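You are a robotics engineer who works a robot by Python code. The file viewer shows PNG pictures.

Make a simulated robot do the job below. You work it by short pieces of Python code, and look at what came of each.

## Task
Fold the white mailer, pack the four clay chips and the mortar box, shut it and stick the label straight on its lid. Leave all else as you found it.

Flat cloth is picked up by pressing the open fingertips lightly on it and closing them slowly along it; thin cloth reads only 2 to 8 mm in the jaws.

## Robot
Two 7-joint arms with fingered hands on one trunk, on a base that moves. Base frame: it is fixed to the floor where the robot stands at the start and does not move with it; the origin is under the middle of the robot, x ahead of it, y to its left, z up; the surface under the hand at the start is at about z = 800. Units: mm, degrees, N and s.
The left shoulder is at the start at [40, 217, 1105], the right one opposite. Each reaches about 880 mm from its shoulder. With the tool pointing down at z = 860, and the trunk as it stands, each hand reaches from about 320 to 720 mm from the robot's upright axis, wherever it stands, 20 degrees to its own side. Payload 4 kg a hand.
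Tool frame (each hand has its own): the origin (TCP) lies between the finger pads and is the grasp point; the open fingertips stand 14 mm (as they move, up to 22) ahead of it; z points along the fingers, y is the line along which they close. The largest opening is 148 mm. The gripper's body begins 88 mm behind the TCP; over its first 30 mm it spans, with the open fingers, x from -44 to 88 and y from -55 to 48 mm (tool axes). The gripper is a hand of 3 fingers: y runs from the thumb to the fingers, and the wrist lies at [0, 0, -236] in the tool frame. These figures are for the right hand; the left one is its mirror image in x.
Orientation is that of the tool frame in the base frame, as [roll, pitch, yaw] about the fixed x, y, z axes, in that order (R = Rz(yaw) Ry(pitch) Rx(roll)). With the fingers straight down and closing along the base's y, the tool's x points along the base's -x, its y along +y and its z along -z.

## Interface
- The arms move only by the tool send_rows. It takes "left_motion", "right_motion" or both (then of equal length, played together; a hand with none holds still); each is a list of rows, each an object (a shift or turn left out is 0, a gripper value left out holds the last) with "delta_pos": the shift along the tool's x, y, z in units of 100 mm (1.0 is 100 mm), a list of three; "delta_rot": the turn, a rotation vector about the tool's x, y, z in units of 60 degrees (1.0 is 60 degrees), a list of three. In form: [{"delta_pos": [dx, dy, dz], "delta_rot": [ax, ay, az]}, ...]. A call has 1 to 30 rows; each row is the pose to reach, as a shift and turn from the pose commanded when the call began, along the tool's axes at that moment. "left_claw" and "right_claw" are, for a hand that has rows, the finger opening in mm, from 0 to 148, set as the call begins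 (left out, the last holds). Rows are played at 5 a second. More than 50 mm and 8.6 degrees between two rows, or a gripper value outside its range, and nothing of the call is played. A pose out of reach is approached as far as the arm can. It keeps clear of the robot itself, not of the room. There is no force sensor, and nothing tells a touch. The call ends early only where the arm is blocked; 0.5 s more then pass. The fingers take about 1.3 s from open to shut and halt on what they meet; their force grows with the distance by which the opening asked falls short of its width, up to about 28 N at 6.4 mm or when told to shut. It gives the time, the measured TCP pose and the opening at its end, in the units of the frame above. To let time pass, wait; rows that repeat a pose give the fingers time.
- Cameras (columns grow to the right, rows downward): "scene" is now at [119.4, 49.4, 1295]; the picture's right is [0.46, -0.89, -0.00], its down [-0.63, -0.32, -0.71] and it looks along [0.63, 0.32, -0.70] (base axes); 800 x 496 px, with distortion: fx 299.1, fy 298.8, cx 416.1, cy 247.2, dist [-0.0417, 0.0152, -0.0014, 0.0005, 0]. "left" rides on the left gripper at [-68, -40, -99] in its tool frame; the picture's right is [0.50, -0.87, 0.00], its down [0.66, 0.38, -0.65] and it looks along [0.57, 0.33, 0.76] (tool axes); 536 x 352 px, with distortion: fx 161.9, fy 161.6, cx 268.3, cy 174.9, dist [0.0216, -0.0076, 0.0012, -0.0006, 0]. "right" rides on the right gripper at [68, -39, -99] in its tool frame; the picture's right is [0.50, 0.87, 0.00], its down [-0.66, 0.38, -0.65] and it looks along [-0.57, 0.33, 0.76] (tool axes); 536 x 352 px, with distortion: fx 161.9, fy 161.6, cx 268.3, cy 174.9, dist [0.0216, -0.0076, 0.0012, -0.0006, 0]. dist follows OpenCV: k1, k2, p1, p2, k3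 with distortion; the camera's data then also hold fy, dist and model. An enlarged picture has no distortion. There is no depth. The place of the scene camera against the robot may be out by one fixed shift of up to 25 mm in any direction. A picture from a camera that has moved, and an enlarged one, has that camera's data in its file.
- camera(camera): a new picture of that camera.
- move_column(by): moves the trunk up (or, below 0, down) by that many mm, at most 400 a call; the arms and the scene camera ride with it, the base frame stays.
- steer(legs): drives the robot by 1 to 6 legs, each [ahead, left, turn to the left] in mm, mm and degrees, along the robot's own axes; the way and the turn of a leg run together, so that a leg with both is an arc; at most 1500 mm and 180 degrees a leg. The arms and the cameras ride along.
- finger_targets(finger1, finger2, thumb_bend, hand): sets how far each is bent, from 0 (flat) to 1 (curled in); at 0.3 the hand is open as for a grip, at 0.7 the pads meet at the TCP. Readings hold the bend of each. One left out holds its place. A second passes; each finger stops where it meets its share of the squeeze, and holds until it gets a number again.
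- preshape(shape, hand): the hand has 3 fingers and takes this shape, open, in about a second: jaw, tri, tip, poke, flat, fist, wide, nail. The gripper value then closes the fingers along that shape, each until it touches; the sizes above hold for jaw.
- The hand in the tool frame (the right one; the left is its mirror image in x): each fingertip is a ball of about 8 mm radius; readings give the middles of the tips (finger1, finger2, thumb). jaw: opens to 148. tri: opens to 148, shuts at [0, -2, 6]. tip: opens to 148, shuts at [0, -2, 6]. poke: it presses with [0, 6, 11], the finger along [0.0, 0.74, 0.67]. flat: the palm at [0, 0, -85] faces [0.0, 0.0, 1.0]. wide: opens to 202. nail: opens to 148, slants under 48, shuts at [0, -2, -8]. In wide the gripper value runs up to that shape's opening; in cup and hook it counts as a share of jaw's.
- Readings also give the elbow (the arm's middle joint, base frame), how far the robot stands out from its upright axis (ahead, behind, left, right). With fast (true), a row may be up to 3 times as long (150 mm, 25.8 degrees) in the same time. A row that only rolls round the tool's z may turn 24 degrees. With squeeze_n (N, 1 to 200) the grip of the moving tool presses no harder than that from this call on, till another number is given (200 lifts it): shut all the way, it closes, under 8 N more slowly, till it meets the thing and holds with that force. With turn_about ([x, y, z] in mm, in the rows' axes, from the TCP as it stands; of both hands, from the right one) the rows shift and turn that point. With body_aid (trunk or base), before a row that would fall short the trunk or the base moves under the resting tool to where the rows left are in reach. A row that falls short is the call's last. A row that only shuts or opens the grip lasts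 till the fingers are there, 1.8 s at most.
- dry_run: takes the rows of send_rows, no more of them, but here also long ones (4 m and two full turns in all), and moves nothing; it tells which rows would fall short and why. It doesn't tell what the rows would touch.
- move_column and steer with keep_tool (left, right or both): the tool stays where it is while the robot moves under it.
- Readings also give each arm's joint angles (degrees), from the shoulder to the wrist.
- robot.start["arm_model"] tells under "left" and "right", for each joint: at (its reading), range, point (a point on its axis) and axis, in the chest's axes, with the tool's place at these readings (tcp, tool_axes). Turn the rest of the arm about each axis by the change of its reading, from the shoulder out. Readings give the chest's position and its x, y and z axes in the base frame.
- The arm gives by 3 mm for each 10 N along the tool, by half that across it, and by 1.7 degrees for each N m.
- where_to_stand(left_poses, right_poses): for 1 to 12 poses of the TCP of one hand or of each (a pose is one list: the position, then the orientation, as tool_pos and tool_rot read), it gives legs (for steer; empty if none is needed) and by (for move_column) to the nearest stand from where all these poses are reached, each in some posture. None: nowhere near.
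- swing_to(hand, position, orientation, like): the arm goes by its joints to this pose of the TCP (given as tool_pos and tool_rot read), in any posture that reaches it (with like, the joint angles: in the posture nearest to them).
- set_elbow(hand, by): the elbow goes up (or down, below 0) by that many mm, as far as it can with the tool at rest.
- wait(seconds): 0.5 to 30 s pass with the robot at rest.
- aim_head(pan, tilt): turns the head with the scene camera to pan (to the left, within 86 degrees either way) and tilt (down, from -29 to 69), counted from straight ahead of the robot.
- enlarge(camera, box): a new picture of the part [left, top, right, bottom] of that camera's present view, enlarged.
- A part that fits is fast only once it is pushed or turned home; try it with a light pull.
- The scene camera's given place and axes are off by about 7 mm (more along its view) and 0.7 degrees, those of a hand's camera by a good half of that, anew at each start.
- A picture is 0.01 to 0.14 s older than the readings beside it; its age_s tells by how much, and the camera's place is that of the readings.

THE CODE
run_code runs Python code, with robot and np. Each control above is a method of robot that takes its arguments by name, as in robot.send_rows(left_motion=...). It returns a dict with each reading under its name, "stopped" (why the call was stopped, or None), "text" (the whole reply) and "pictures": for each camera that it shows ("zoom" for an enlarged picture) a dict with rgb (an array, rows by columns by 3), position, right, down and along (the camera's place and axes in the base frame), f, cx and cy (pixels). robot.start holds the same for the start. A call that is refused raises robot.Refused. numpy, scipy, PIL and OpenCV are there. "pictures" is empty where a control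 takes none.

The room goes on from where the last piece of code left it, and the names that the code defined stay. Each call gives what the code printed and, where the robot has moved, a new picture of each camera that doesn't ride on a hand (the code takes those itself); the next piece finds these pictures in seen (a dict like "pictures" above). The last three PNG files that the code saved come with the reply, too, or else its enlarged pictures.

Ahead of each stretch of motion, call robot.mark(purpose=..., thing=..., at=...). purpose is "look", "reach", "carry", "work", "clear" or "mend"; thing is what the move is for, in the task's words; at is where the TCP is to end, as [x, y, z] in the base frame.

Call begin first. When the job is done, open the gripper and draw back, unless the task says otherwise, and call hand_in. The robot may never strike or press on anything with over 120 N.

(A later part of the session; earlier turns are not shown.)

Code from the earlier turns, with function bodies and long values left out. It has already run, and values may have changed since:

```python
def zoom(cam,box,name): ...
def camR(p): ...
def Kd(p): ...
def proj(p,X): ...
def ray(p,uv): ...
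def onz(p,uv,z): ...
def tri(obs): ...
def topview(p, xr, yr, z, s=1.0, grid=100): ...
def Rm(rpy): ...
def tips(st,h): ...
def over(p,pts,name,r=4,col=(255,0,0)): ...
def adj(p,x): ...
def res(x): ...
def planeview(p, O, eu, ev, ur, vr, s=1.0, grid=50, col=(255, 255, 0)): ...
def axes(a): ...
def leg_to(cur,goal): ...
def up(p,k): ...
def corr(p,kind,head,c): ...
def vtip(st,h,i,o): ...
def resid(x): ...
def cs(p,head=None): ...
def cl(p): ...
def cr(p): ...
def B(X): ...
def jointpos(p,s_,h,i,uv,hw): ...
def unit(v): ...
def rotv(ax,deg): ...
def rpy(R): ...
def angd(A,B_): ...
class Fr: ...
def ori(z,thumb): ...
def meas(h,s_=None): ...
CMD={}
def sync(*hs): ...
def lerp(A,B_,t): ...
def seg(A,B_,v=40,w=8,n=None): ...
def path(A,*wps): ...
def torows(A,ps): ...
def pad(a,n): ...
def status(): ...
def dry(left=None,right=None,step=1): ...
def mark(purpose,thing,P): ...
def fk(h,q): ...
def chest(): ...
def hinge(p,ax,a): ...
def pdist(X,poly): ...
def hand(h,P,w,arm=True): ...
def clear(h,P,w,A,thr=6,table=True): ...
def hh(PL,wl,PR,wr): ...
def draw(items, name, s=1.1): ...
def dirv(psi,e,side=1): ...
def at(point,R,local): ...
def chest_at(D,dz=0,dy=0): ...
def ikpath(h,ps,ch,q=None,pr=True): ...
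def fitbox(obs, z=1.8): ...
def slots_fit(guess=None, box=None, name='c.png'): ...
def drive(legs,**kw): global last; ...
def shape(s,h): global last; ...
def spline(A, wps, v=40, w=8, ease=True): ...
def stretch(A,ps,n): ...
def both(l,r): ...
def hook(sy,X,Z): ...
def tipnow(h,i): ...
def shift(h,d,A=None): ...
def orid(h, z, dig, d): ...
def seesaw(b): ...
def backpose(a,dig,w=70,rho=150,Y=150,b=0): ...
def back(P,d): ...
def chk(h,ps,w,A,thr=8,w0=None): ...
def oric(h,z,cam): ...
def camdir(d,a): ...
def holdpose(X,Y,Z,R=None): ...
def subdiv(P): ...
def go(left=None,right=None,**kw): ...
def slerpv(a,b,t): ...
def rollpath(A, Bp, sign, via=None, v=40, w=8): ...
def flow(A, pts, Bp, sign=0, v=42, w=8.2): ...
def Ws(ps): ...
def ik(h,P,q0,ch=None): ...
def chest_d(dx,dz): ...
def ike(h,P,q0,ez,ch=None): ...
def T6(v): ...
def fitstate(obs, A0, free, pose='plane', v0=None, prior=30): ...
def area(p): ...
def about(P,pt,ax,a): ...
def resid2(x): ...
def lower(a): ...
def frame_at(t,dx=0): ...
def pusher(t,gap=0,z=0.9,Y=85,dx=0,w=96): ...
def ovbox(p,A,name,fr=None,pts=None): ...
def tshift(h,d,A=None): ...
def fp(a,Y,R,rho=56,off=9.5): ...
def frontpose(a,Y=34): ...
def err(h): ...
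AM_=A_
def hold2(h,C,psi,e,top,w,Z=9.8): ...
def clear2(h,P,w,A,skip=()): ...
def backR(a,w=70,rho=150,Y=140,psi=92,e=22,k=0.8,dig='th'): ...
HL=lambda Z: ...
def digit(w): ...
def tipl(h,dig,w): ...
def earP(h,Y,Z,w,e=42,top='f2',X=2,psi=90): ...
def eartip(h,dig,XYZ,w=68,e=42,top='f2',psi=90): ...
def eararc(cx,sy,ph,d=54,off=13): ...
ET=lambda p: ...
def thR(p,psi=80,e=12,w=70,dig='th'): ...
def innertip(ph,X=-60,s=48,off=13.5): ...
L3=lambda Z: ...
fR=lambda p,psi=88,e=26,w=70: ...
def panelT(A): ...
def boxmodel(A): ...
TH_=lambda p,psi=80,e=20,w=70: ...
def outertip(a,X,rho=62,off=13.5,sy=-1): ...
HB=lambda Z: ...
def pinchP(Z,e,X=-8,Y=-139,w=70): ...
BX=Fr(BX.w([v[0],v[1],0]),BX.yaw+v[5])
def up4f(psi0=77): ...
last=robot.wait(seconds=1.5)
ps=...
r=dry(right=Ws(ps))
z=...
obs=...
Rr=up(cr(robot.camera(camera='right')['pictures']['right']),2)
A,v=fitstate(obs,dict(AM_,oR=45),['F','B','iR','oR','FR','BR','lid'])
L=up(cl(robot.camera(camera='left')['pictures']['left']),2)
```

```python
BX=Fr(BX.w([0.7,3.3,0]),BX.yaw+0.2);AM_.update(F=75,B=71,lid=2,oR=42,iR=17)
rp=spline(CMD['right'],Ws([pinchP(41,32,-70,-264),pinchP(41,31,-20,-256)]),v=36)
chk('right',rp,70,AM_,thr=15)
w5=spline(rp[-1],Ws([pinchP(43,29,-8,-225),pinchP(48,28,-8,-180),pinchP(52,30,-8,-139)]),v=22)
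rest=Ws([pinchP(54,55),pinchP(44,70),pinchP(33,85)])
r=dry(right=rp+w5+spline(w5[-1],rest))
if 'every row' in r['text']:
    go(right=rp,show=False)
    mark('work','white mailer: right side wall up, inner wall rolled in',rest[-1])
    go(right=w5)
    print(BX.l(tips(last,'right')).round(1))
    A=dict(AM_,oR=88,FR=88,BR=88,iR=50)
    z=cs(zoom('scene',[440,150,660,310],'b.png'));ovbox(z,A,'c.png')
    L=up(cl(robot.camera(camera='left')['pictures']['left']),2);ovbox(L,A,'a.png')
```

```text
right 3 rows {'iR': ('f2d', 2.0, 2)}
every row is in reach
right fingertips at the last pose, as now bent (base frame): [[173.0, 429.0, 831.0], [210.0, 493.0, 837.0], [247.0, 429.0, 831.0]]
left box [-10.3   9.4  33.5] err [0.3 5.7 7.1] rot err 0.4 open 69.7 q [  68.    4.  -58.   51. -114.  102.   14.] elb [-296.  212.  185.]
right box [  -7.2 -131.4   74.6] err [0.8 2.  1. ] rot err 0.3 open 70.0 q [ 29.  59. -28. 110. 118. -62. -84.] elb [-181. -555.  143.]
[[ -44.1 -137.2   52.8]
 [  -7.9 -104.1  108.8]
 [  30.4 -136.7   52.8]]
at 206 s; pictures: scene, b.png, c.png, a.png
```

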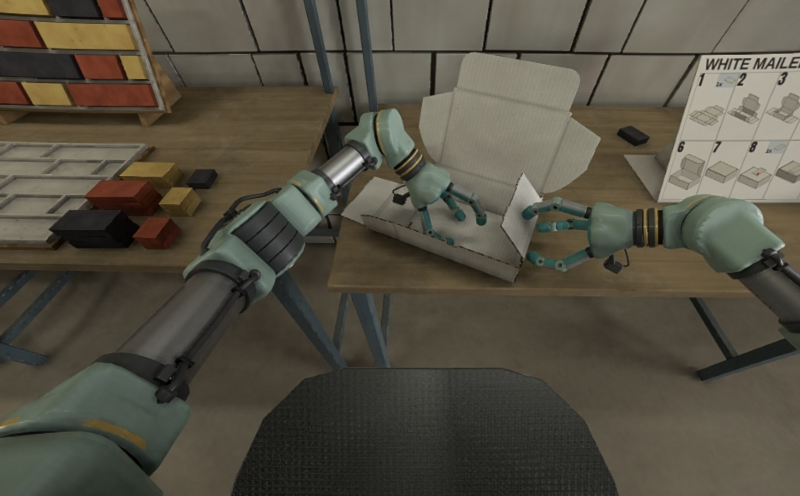

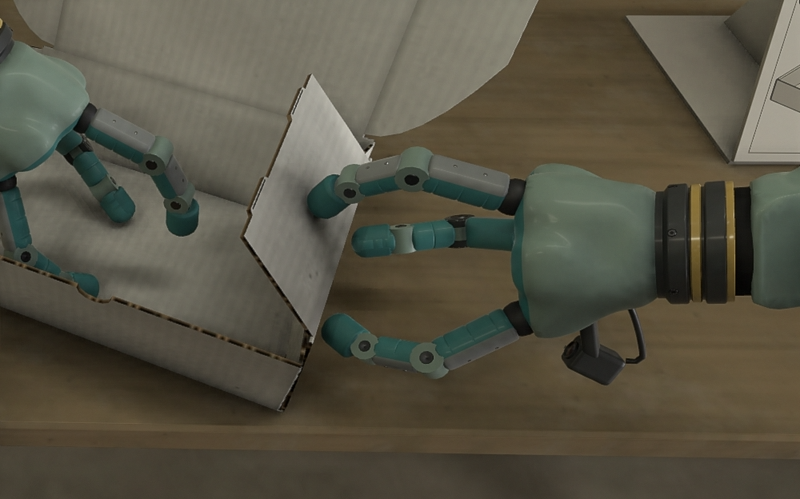

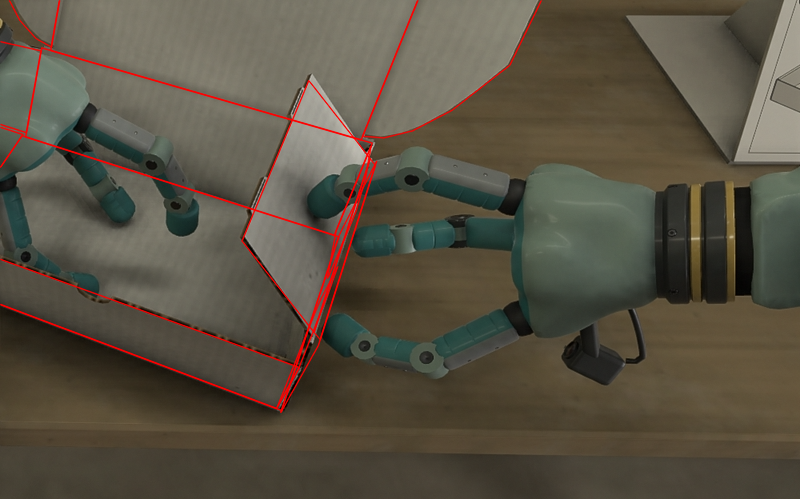

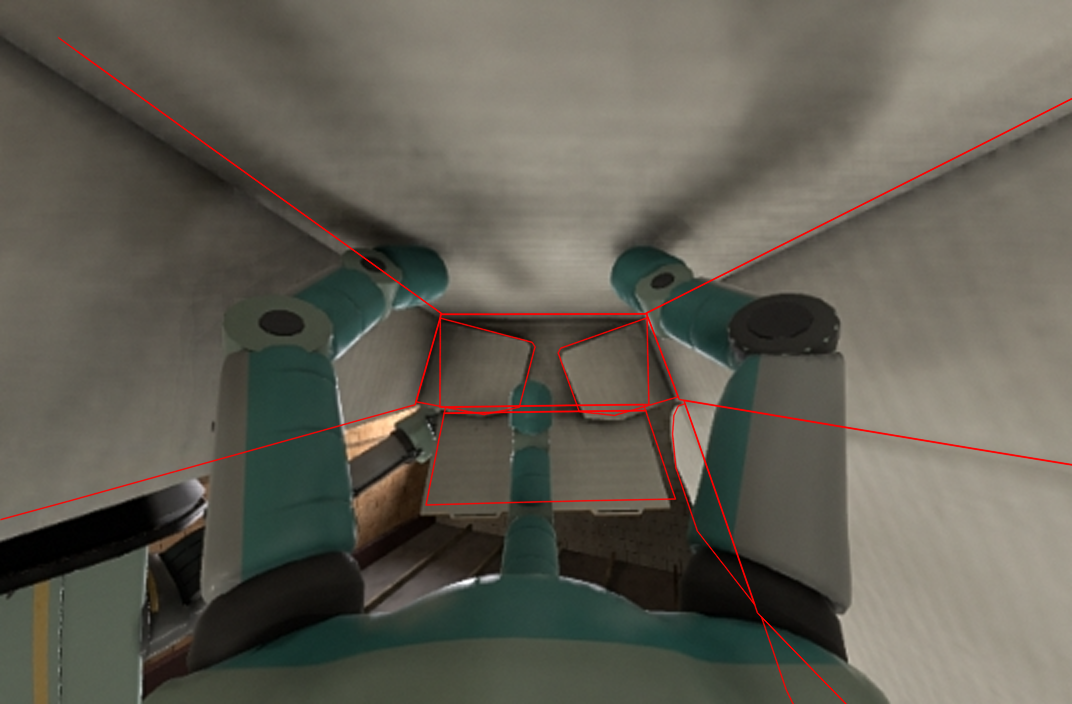

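```python
sync('right')
ps=spline(CMD['right'],Ws([pinchP(54,45,Y=-138),pinchP(52,58,Y=-138)]),w=7)
go(right=ps)
print(BX.l(tips(last,'right')).round(1))
A=dict(AM_,oR=90,FR=90,BR=90,iR=90)
z=cs(zoom('scene',[440,150,660,310],'b.png'));ovbox(z,A,'c.png')
L=cl(zoom('left',[185,140,360,255],'a.png'))
```

```text
left box [-10.2   8.3  33.8] err [0.4 4.6 7.4] rot err 0.5 open 69.7 q [  68.    4.  -58.   51. -114.  102.   14.] elb [-296.  212.  185.]
right box [  -7.1 -124.6   74.7] err [ 0.9 -1.7  6.2] rot err 1.0 open 70.9 q [ 56.  55. -49. 112. 112. -91. -49.] elb [-115. -500.  194.]
[[ -43.9 -139.6   57.7]
 [  -7.8  -85.4   94.2]
 [  30.6 -139.4   58.1]]
at 208 s; pictures: scene, b.png, c.png, a.png
```

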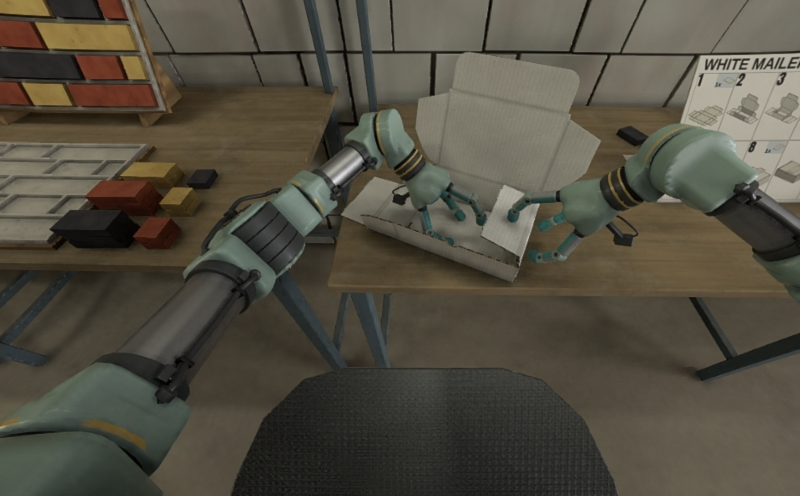

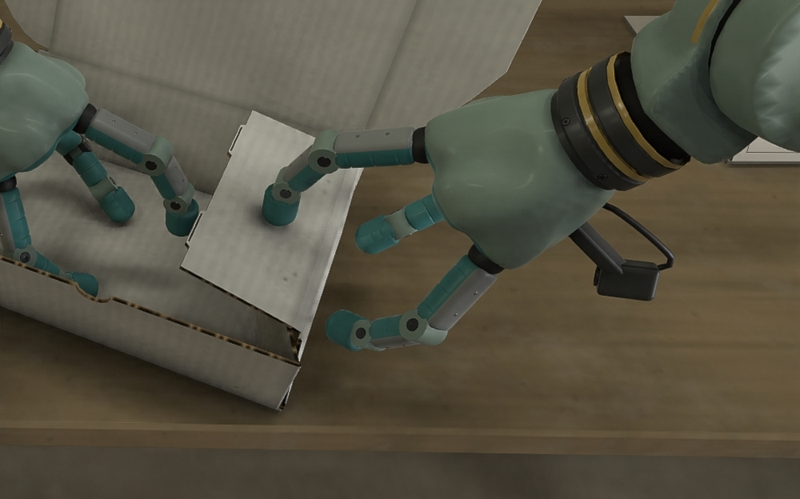

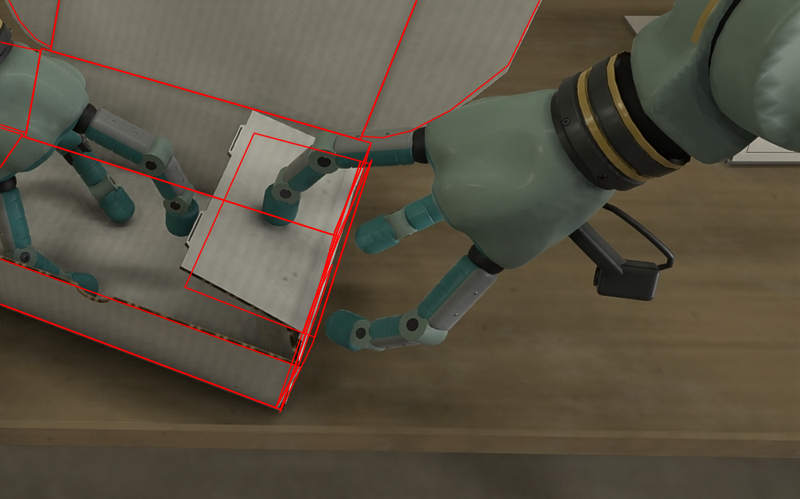

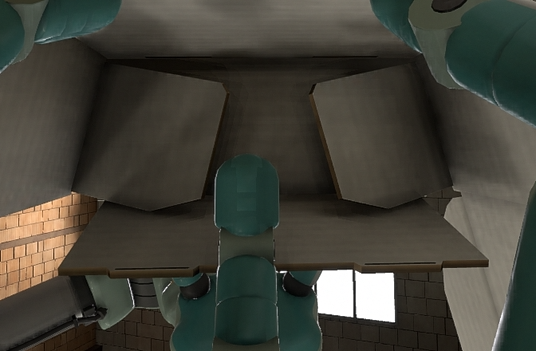

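```python
obs=[(L,(226,93),'FR',(-88,-200)),(L,(202,198),'FR',(-137,-200)),(L,(150,211),'FR',(-149,-175)),(L,(74,191),'F',(-154.3,-122.5)),(L,(314,93),'BR',(88,-200)),(L,(341,199),'BR',(137,-200)),(L,(388,209),'BR',(149,-175)),
(L,(59,269),'iR',(-75.3,-276.3)),(L,(487,260),'iR',(75.3,-276.3)),(L,(108,58),'base',(-81.3,-124)),(L,(424,55),'base',(81.3,-124)),
(z,(180,267),'iR',(-75.3,-276.3,0)),(z,(253,111),'iR',(75.3,-276.3,0)),(z,(299,330),'sR',(-78.5,-200,0)),(z,(299,366),'F',(-154.3,-122.5,.9)),(z,(100,297),'F',(-154.3,0,.9)),(z,(281,409),'base',(-83,-125.7)),(z,(46,52),'B',(154.3,115))]
A,v=fitstate(obs,dict(AM_,oR=92,iR=80,FR=115,BR=115,sR=80),['F','B','iR','oR','FR','BR'],pose='full')
ovbox(z,A,'c.png');ovbox(L,A,'b.png')
Rr=up(cr(robot.camera(camera='right')['pictures']['right']),2);ovbox(Rr,A,'a.png')
```

```text
res mm [2.3 0.8 0.3 2.3 1.6 0.3 0.5 1.3 3.4 1.9 2.2 1.  1.5 1.8 1.5 4.3 1.4 0.3]
pose [-0.3 -0.8  1.2  0.1 -0.5  0.5] {'F': 75.5, 'B': 75.1, 'iR': 71.2, 'oR': 96.2, 'FR': 119.1, 'BR': 118.9}
at 208 s; pictures: c.png, b.png, a.png
```

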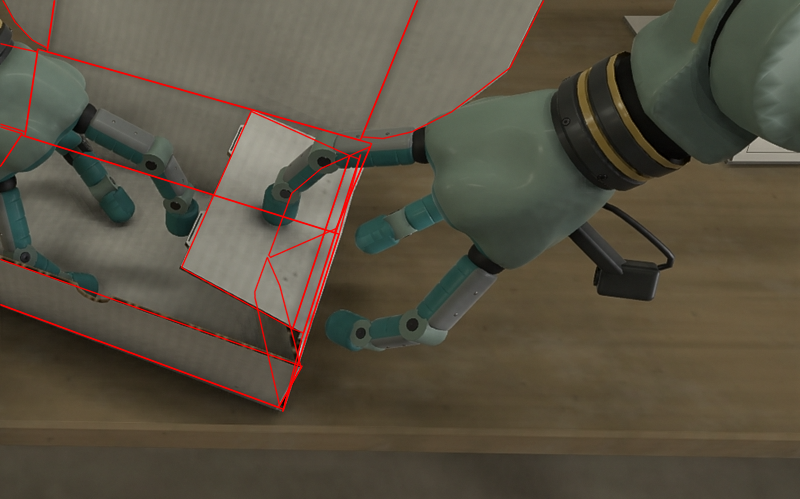

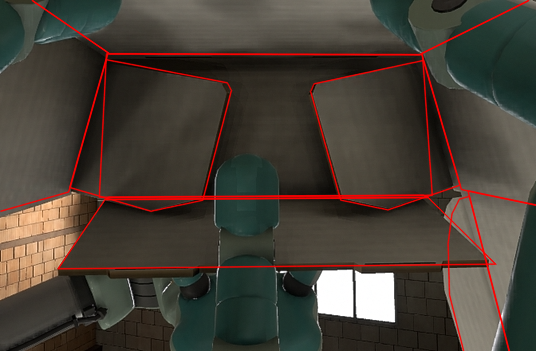

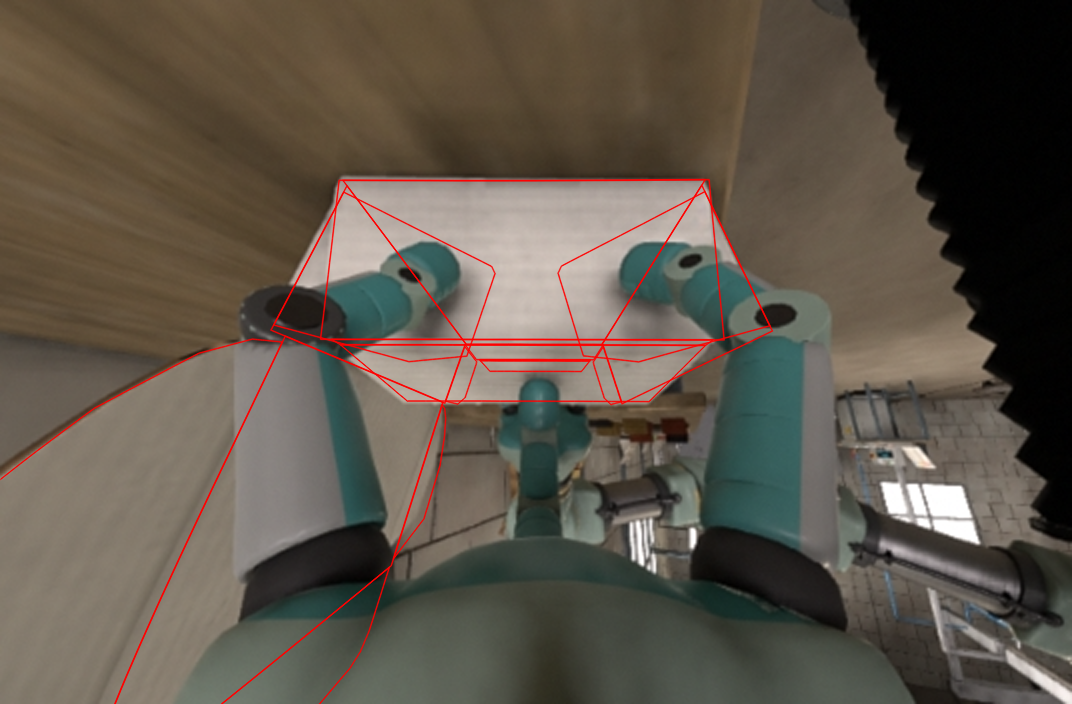

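```python
def rollP(al,ga,s,w,X=-8,h='right',o1=11,o2=13,pr=False):
    sy=-1 if h=='right' else 1
    a,g=np.radians([al,ga]);d=np.array([-np.cos(a),np.sin(a)]);C=np.array([-125.7,0.9]);H=C+73.3*d
    u=np.array([-np.cos(g),np.sin(g)]);n=np.array([-np.sin(g),-np.cos(g)]);f=H+s*u+o2*n
    O=C+o1*np.array([-np.sin(a),-np.cos(a)]);L_=1.5*(8+w/2);t=(f-O)@d;e2=L_**2-np.sum((f-O-t*d)**2)
    rho=t-np.sqrt(max(e2,0));lo=O+rho*d;e=np.degrees(np.arctan2(*(f-lo)))
    if pr: print((al,ga,s),'f2',f.round(1),'low',lo.round(1),'rho %.0f e %.0f'%(rho,e),'' if e2>0 else 'FAR')
    return hold2(h,(X,-sy*lo[0]),90,e,'f2',w,lo[1])
for a in ((76,150,26,46),(75,162,28,46),(70,170,28,46),(64,177,28,46),(72,186,34,46),(80,196,34,46),(88,208,34,46)): P=rollP(*a,pr=True);print('   ',clear('right',P,46,{},20).get('table'))
ps=spline(CMD['right'],Ws([pinchP(62,50,Y=-143),pinchP(57,30,Y=-148)]),w=7)
r=dry(right=ps)
if 'every row' in r['text']:
    mark('mend','white mailer: free the right ears under the inner wall',ps[-1])
    go(right=ps)
    print(BX.l(tips(last,'right')).round(1))
    z=cs(zoom('scene',[440,150,660,310],'b.png'))
    L=cl(zoom('left',[185,140,360,255],'a.png'));ovbox(L,dict(AM_,oR=79,iR=58,FR=84,BR=84,B=74),'c.png')
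```

```text
(76, 150, 26) f2 [-127.4   96.3] low [-150.8   56.1] rho 60 e 30 
    None
(75, 162, 28) f2 [-122.1   92.7] low [-152.2   57.3] rho 61 e 40 
    None
(70, 170, 28) f2 [-125.5   87.4] low [-156.2   52.6] rho 59 e 41 
    None
(64, 177, 28) f2 [-130.6   81.2] low [-159.3   44.7] rho 54 e 38 
    None
(72, 186, 34) f2 [-113.2   80. ] low [-158.2   65.4] rho 71 e 72 FAR
    None
(80, 196, 34) f2 [-102.2   76.2] low [-148.7   68. ] rho 70 e 80 FAR
    None
(88, 208, 34) f2 [-92.1  69.7] low [-139.1   68. ] rho 68 e 88 FAR
    None
every row is in reach
right fingertips at the last pose, as now bent (base frame): [[173.0, 418.0, 854.0], [209.0, 449.0, 911.0], [247.0, 418.0, 855.0]]
left box [-11.1   9.   33.6] err [-0.5  5.3  7.2] rot err 0.6 open 69.1 q [  68.    5.  -58.   52. -114.  102.   14.] elb [-300.  210.  183.]
right box [  -8.4 -143.2   78.3] err [-0.4 -0.8 -0.3] rot err 0.4 open 70.1 q [ 29.  61. -28. 110. 120. -61. -86.] elb [-182. -564.  154.]
[[ -45.3 -149.2   56.6]
 [ -10.2 -117.5  112.9]
 [  29.2 -148.7   56.5]]
at 209 s; pictures: scene, b.png, a.png, c.png
```

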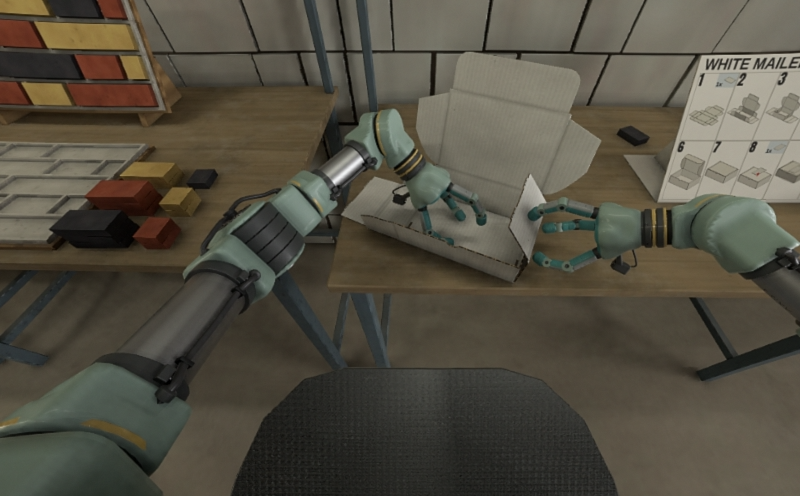

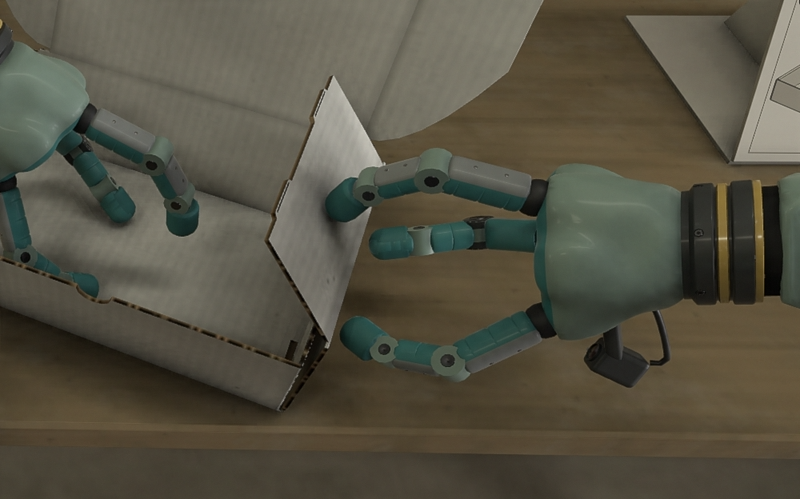

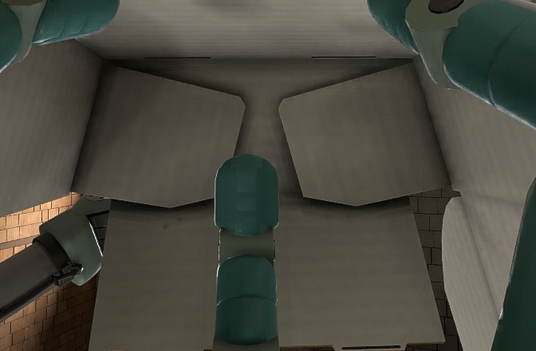

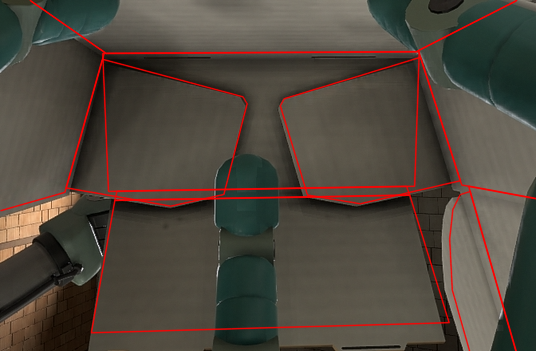

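```python
ps=spline(CMD['right'],Ws([rollP(76,150,26,46),rollP(74,161,28,46),rollP(70,169,28,46)]),v=7,w=5)
print(len(ps))
r=dry(right=ps)
if 'every row' in r['text']:
    mark('work','white mailer: press the right ears down with the inner wall',ps[-1])
    go(right=ps,rc=46)
    print(BX.l(tips(last,'right')).round(1))
    z=cs(zoom('scene',[440,150,660,310],'b.png'));A=dict(AM_,oR=70,iR=99,FR=90,BR=90,B=82,F=82);ovbox(z,A,'b.png')
    L=cl(zoom('left',[185,140,360,255],'a.png'));ovbox(L,A,'c.png')
```

```text
4
every row is in reach
right fingertips at the last pose, as now bent (base frame): [[173.0, 405.0, 846.0], [208.0, 447.0, 894.0], [247.0, 405.0, 846.0]]
left box [-11.4   8.7  33.6] err [-0.8  5.   7.2] rot err 0.3 open 70.4 q [  68.    4.  -58.   51. -114.  102.   13.] elb [-300.  213.  188.]
right box [  -7.6 -153.4   66.8] err [ 0.4 -2.8 -1.6] rot err 0.5 open 46.2 q [ 38.  63. -36. 112. 115. -70. -72.] elb [-165. -557.  177.]
[[ -33.3 -158.8   51.9]
 [  -7.8 -128.    86. ]
 [  19.5 -159.3   51.6]]
at 211 s; pictures: scene, b.png, a.png, c.png
```

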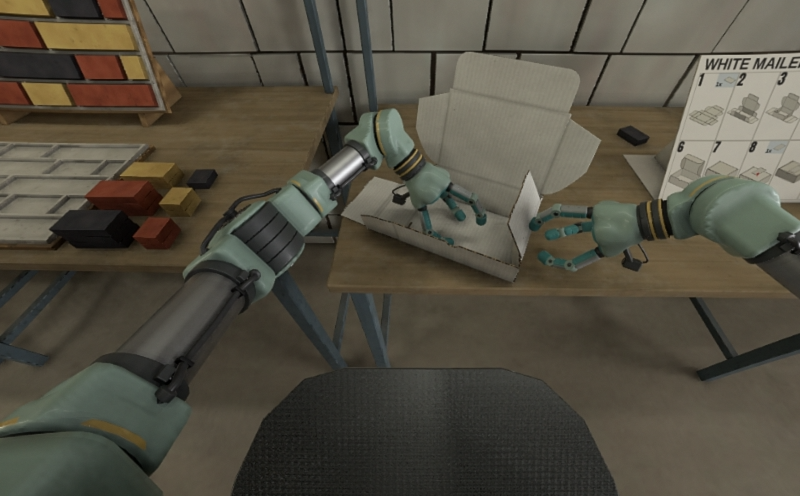

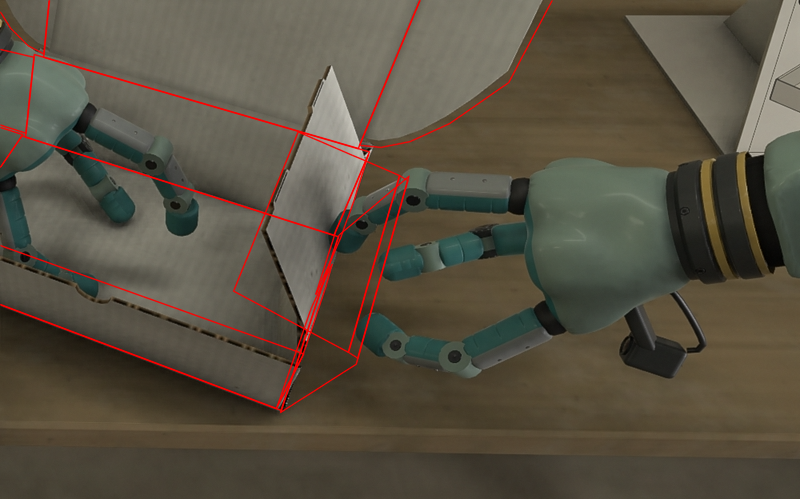

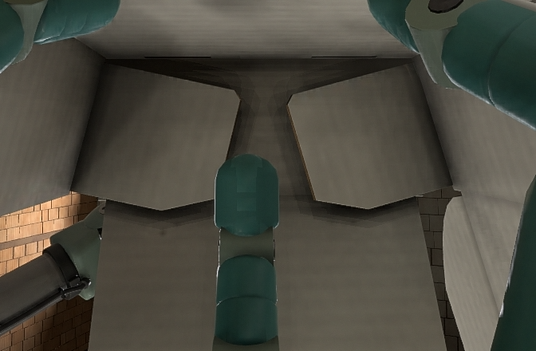

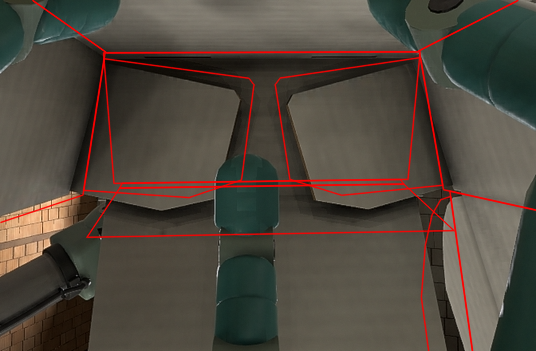

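```python
def f2P(Y,Z,e,w=70,X=-8,h='right'):
    R=orid(h,dirv(90,e,1 if h=='left' else -1),'f2',[0,0,1]);return at([X,Y,Z],R,tipl(h,'f2',w))
sync('right')
a=spline(CMD['right'],Ws([f2P(-138,108,46),f2P(-128,132,52),f2P(-110,134,56)]),v=20,w=5)
b=spline(a[-1],Ws([f2P(-100,124,58),f2P(-98,112,60),f2P(-99,101,60)]),v=8,w=5)
r=dry(right=a+b)
if 'every row' in r['text']:
    go(right=a+b,rc=70)
    print(BX.l(tips(last,'right')).round(1))
    z=cs(zoom('scene',[440,150,660,310],'b.png'));A=dict(AM_,oR=80,iR=80,FR=95,BR=95,B=75,F=76);ovbox(z,A,'b.png')
    L=cl(zoom('left',[185,140,360,255],'a.png'));ovbox(L,A,'c.png')
```

```text
every row is in reach
right fingertips at the last pose, as now bent (base frame): [[183.0, 419.0, 871.0], [208.0, 461.0, 895.0], [236.0, 419.0, 871.0]]
left box [-11.5   8.8  33.6] err [-0.9  5.1  7.2] rot err 0.4 open 70.3 q [  68.    4.  -58.   51. -114.  102.   14.] elb [-300.  213.  188.]
right box [  -9.2 -137.    86.6] err [-1.2  2.2  1.9] rot err 0.4 open 70.4 q [ 60.  56. -50. 112. 116. -95. -47.] elb [-114. -502.  207.]
[[ -45.2 -153.4   71.1]
 [  -8.9  -95.2  104.4]
 [  27.6 -151.7   70.6]]
at 214 s; pictures: scene, b.png, a.png, c.png
```

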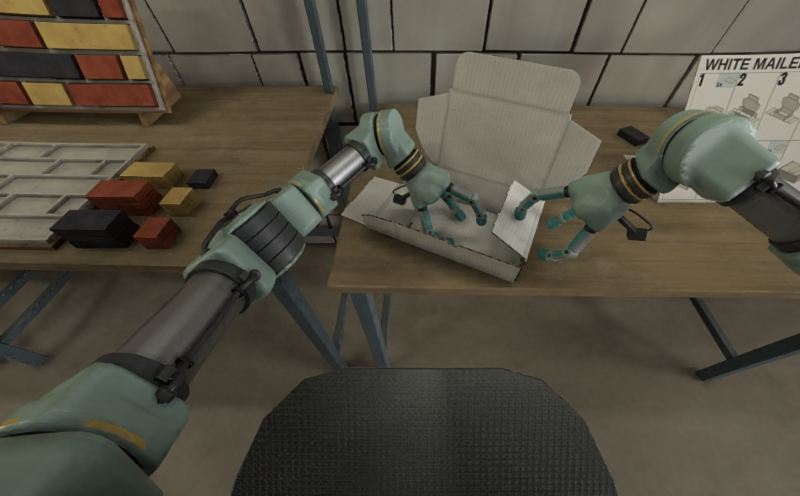

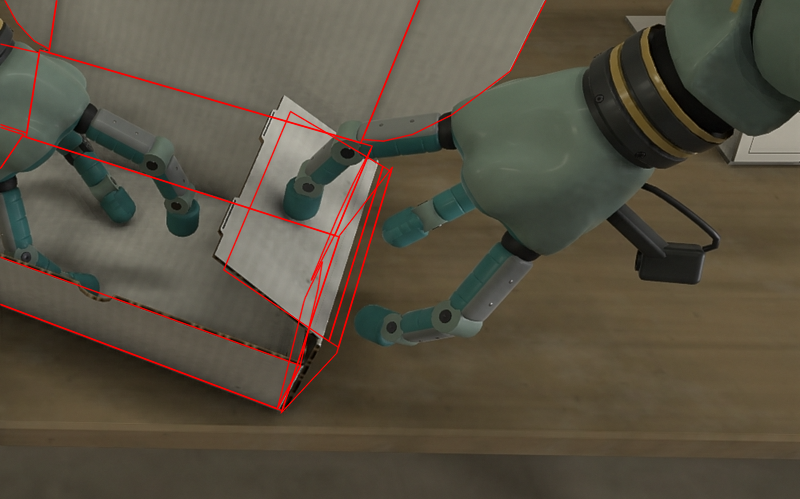

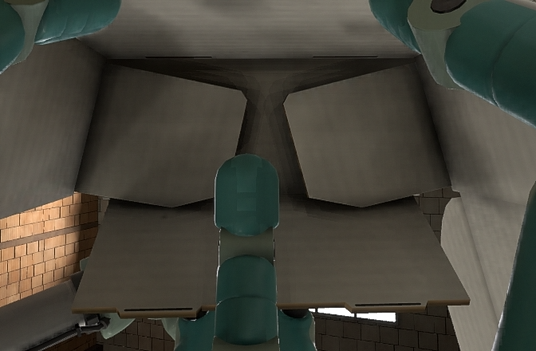

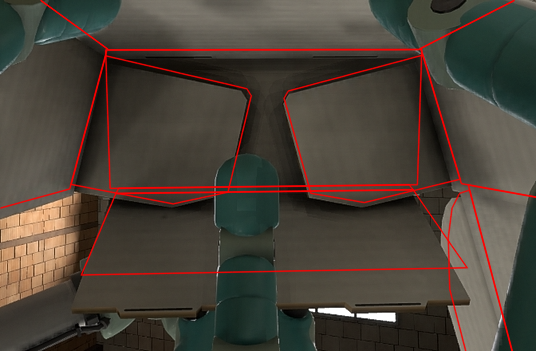

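```python
b=Ws([f2P(-103,97,60),f2P(-108,93,60),f2P(-113,89,60)])
go(right=b)
print(BX.l(tips(last,'right')).round(1))
z=cs(zoom('scene',[440,150,660,310],'b.png'));A=dict(AM_,oR=78,iR=85,FR=92,BR=92,B=80,F=80);ovbox(z,A,'b.png')
L=cl(zoom('left',[185,140,360,255],'a.png'));ovbox(L,A,'c.png')
```

```text
left box [-11.6   8.8  33.6] err [-1.   5.1  7.2] rot err 0.4 open 70.2 q [  68.    4.  -58.   51. -114.  102.   14.] elb [-300.  213.  188.]
right box [  -8.4 -149.1   77.8] err [-0.4  4.1  5.1] rot err 0.8 open 71.4 q [ 57.  58. -49. 113. 115. -93. -50.] elb [-119. -519.  205.]
[[ -44.3 -165.3   62.1]
 [  -8.6 -106.1   96.1]
 [  28.5 -163.7   61.8]]
at 215 s; pictures: scene, b.png, a.png, c.png
```

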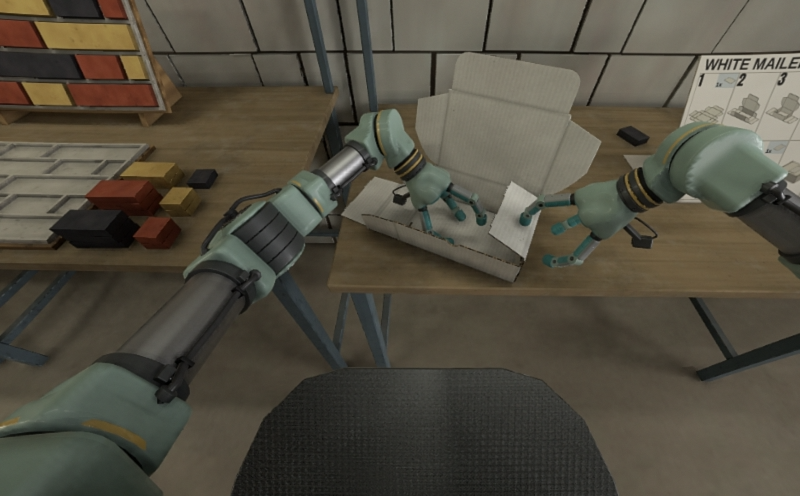

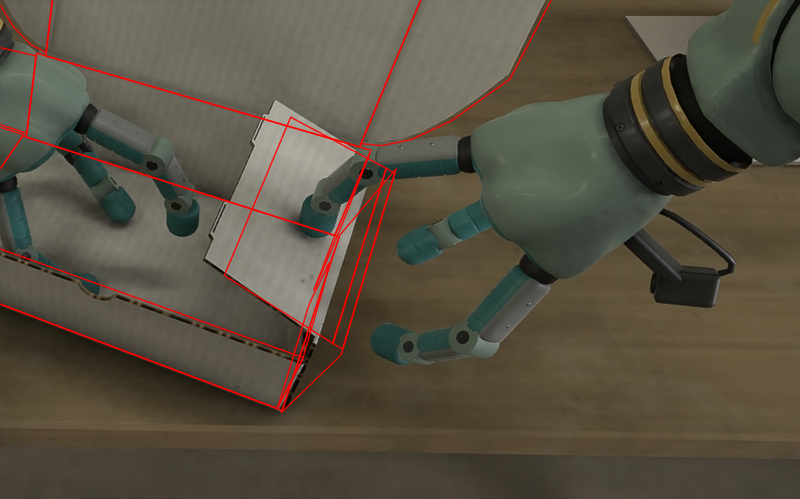

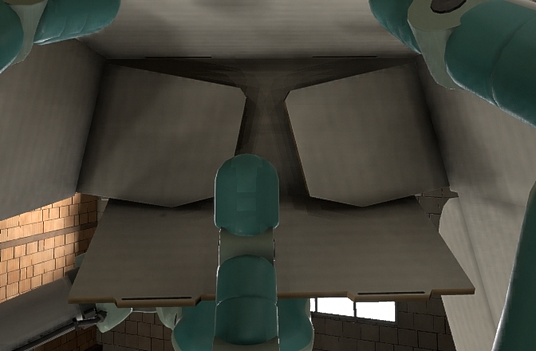

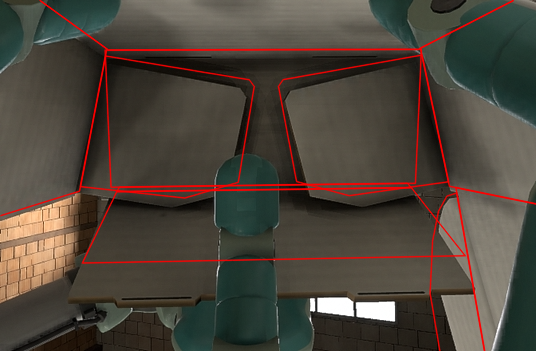

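```python
def Lobs(L,d):
    K={'f_lo':('FR',(-88,-200)),'f_ch':('FR',(-149,-175)),'f_top':('F',(-154.3,-122.5)),'b_lo':('BR',(88,-200)),'b_up':('BR',(137,-200)),'b_ch':('BR',(149,-175)),'i_f':('iR',(-75.3,-276.3)),'i_b':('iR',(75.3,-276.3)),'c_f':('base',(-81.3,-124)),'c_b':('base',(81.3,-124))}
    return [(L,uv,*K[k]) for k,uv in d.items()]
obs=Lobs(L,dict(f_lo=(245,96),f_ch=(176,207),f_top=(79,192),b_lo=(286,99),b_up=(310,195),b_ch=(364,207),i_f=(68,300),i_b=(474,290),c_f=(108,58),c_b=(421,56)))+[(z,(205,259),'iR',(-75.3,-276.3,0)),(z,(276,100),'iR',(75.3,-276.3,0)),(z,(316,336),'sR',(-78.5,-200,0)),(z,(301,364),'F',(-154.3,-122.5,.9)),(z,(101,293),'F',(-154.3,0,.9)),(z,(281,409),'base',(-83,-125.7)),(z,(45,52),'B',(154.3,115))]
A,v=fitstate(obs,dict(AM_,oR=89,iR=68,FR=98,BR=98),['F','B','iR','oR','FR','BR'],pose='full')
AM_.update({k:A[k] for k in ['F','B','iR','oR','FR','BR']})
TL=lambda p,psi=62,e=42:eartip('left','th',p,70,e,'f2',psi)
CMD['left']=shift('left',[-1,4.5,0]);L0=BX.L(CMD['left'])
Pf=TL([-116,-25,52])
l1=spline(CMD['left'],Ws([(L0[0]+[0,6,50],L0[1]),(L0[0]+[-25,12,90],lerp(L0,Pf,0.25)[1]),TL([-75,5,104],68),TL([-118,-20,88]),Pf]),v=38)
chk('left',l1,70,AM_,thr=14);print(min(hh(p,70,meas('right'),70)[2] for p in l1))
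l2=Ws([TL([-104,-25,52]),TL([-97,-25,53]),TL([-90.5,-25,53])])
print(clear('left',BX.L(l2[-1]),70,dict(AM_,F=90),15),hh(l2[-1],70,meas('right'),70))
def backL(a,w=70,rho=150,Y=150,psi=60,e=22,off=10):
    Ra=rotv([0,-1,0],a);Rr=rotv([0,-1,0],84)
    R=orid('left',dirv(psi,e,1),'th',Rr@[0,0,-1])
    return at(np.array([81.3,Y,0.9])+Ra@[rho,0,-off],R,tipl('left','th',w))
l3=spline(l2[-1],Ws([TL([-112,-10,64]),TL([-95,50,125],62,36),(backL(70,Y=205)[0]+[-70,-25,10],backL(70)[1]),backL(68,Y=208),backL(68,Y=150)]),v=42)
chk('left',l3[1:],70,dict(AM_,F=84),thr=14)
for a in (75,90): print(clear('left',backL(a+1),70,dict(AM_,B=a),15))
dry(l1+l2+l3+Ws([backL(91)]));
```

```text
res mm [2.7 1.3 3.2 0.7 0.8 0.2 2.  1.9 2.3 1.  1.1 1.4 1.2 1.5 3.9 1.9 0.2]
pose [-1.1 -0.2  2.  -0.1 -0.5  0.5] {'F': 77.4, 'B': 76.0, 'iR': 68.2, 'oR': 89.7, 'FR': 96.1, 'BR': 100.1}
left 8 rows {'F': ('thm', 10.3, 7)}
71.0
{'F': ('thm', -1.3)} ('f2T', 'f2d', 82.1)
left 11 rows {'dL': ('f1T', 8.4, 10)}
{'dL': ('thm', -4.4)}
{'dL': ('thm', -1.5)}
left hand would fall short: row 21, 22, 23 (row 21: the arm is stretched; short by 20.0 mm and 0.0 degrees; another posture of the arm reaches the last pose; with body_aid the robot looks for a place from which the rows are in reach)
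left fingertips at the last pose, as now bent (base frame): [[244.0, 701.0, 915.0], [250.0, 673.0, 983.0], [304.0, 717.0, 955.0]]
at 215 s; pictures: scene
```

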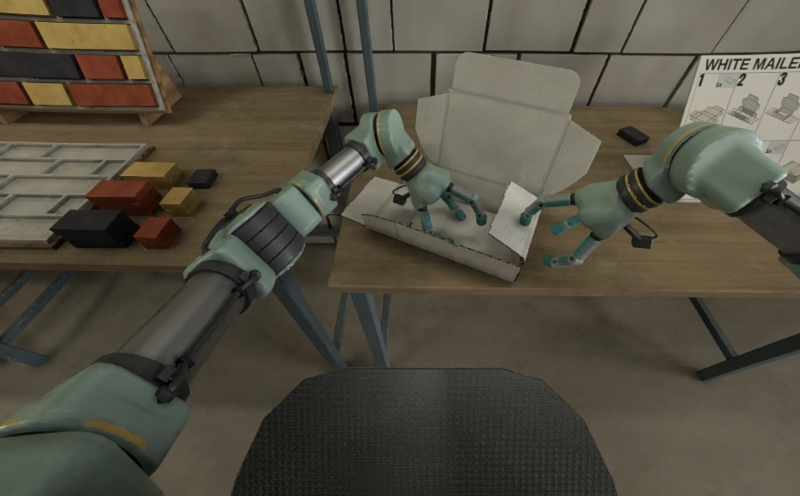

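```python
bL=lambda a,Y=156:backL(a,rho=135,Y=Y,psi=47,e=24,off=12)
l2=Ws([TL([-106,-25,52]),TL([-99,-25,53]),TL([-93,-25,53])])
l3=spline(l2[-1],Ws([TL([-114,-10,64]),TL([-100,55,125],58,36),(bL(72,200)[0]+[-65,-12,8],bL(72)[1]),bL(71,200),bL(71)]),v=42)
chk('left',l3[1:],70,dict(AM_,F=84),thr=14)
for a in (77,90): print(clear('left',bL(a+1),70,dict(AM_,B=a),20))
dry(l1+l2+l3+Ws([bL(91)]));
```

```text
left 10 rows {'BL': ('f1T', 8.5, 9), 'B': ('f1T', 12.0, 9), 'dL': ('thm', 4.5, 9)}
{'dL': ('thm', -7.2)}
{'dL': ('thm', -4.4)}
every row is in reach
left fingertips at the last pose, as now bent (base frame): [[254.0, 702.0, 893.0], [259.0, 668.0, 958.0], [306.0, 723.0, 940.0]]
at 215 s; pictures: scene
```

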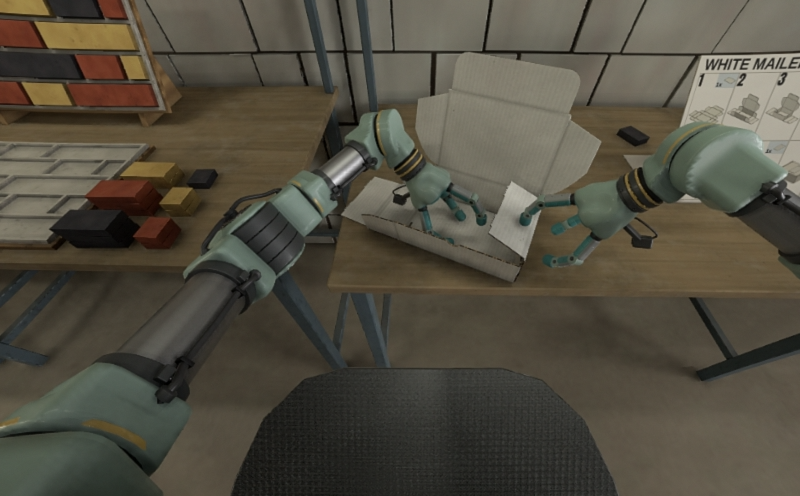

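```python
mark('reach','white mailer: front wall from outside',l1[-1])
go(left=l1,show=False)
mark('work','white mailer: push the front wall upright',l2[-1])
go(left=l2)
print(BX.l(tips(last,'left')).round(1))
z=cs(zoom('scene',[400,150,620,310],'b.png'));ovbox(z,dict(AM_,F=90),'c.png')
Rr=up(cr(robot.camera(camera='right')['pictures']['right']),2);ovbox(Rr,dict(AM_,F=90),'a.png')
```

```text
left box [-121.8  -51.2   78.8] err [-0.6  0.   5.8] rot err 0.2 open 69.9 q [  51.   17.  -50.  114. -137.   92.   80.] elb [-384.  261.   93.]
right box [  -8.  -149.5   77.4] err [0.  3.7 4.7] rot err 0.8 open 70.1 q [ 57.  58. -49. 113. 115. -93. -50.] elb [-122. -516.  209.]
[[-159.1  -59.3   58.7]
 [-106.9  -80.8  107. ]
 [ -94.1  -25.4   59. ]]
at 219 s; pictures: scene, b.png, c.png, a.png
```

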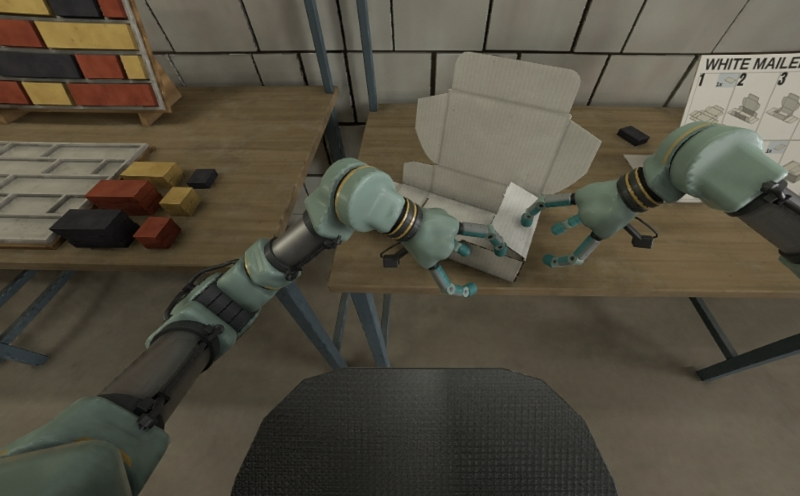

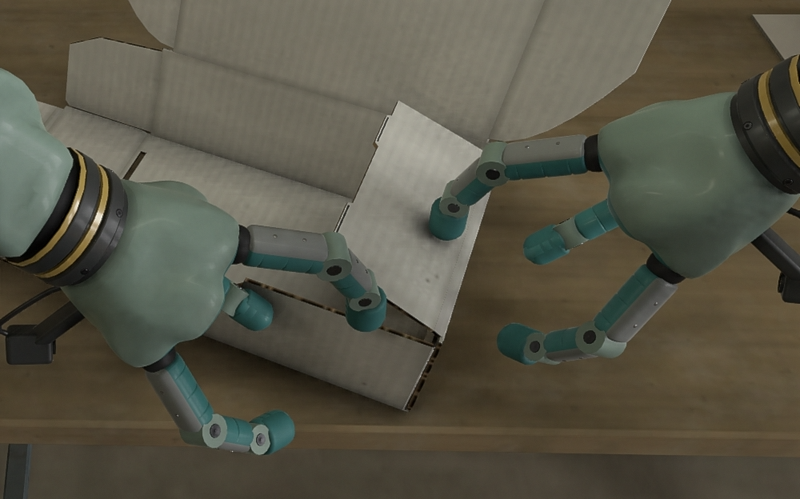

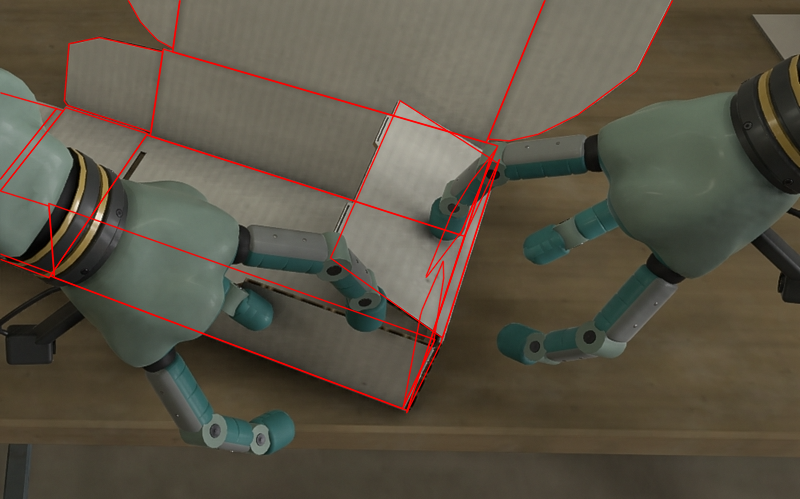

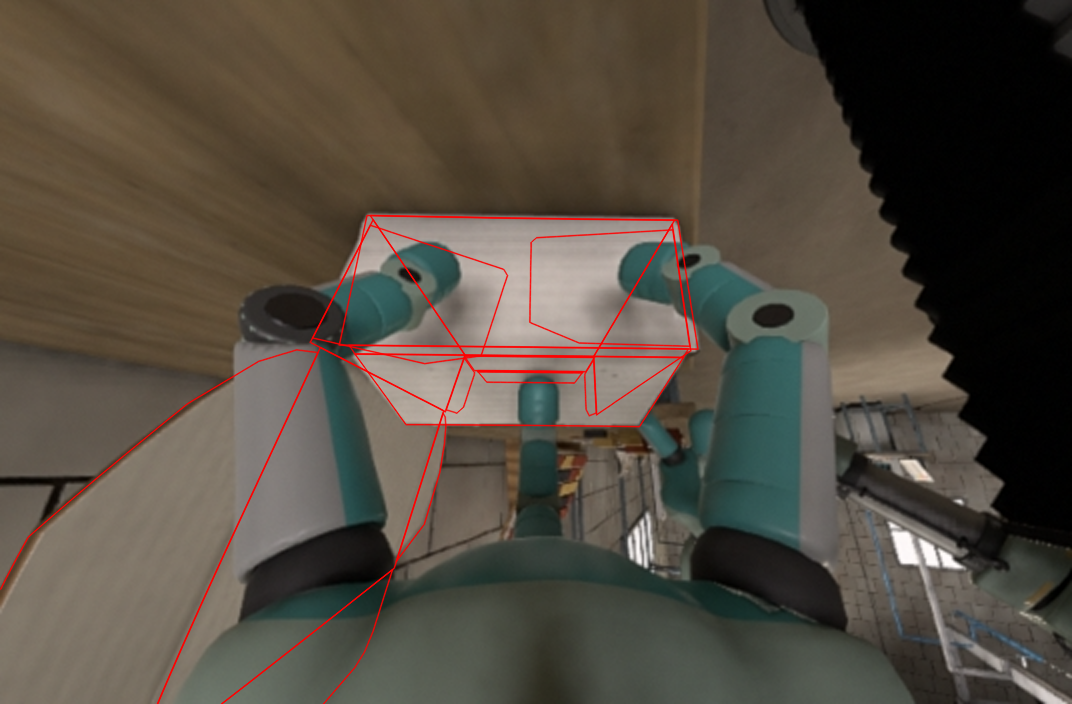

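```python
CMD['left']=shift('left',[-0.6,0,5.8])
p=TL([-90.5,-25,59])
go(left=[BX.W(p)],show=False)
l3=spline(CMD['left'],Ws([TL([-114,-10,68]),TL([-100,55,125],58,36),(bL(72,200)[0]+[-65,-12,8],bL(72)[1]),bL(71,200),bL(71)]),v=42)
mark('reach','white mailer: back wall, by its left dust flap',l3[-1])
go(left=l3)
print(BX.l(tips(last,'left')).round(1))
z=cs(zoom('scene',[360,90,620,310],'b.png'));ovbox(z,dict(AM_,F=85),'c.png')
Lw=up(cl(robot.camera(camera='left')['pictures']['left']),2);ovbox(Lw,dict(AM_,F=85),'a.png')
```

```text
left box [100.2 135.8 117.4] err [ 0.7  1.2 -0.2] rot err 0.2 open 69.6 q [  65.   11.  -40.   50. -106.   73.   -3.] elb [-324.  253.  172.]
right box [  -9.7 -149.6   77.2] err [-1.7  3.6  4.5] rot err 0.8 open 69.7 q [ 57.  58. -49. 113. 115. -93. -50.] elb [-123. -515.  205.]
[[ 84.  136.4  77.4]
 [ 90.2 102.1 143. ]
 [137.6 157.4 124.4]]
at 223 s; pictures: scene, b.png, c.png, a.png
```

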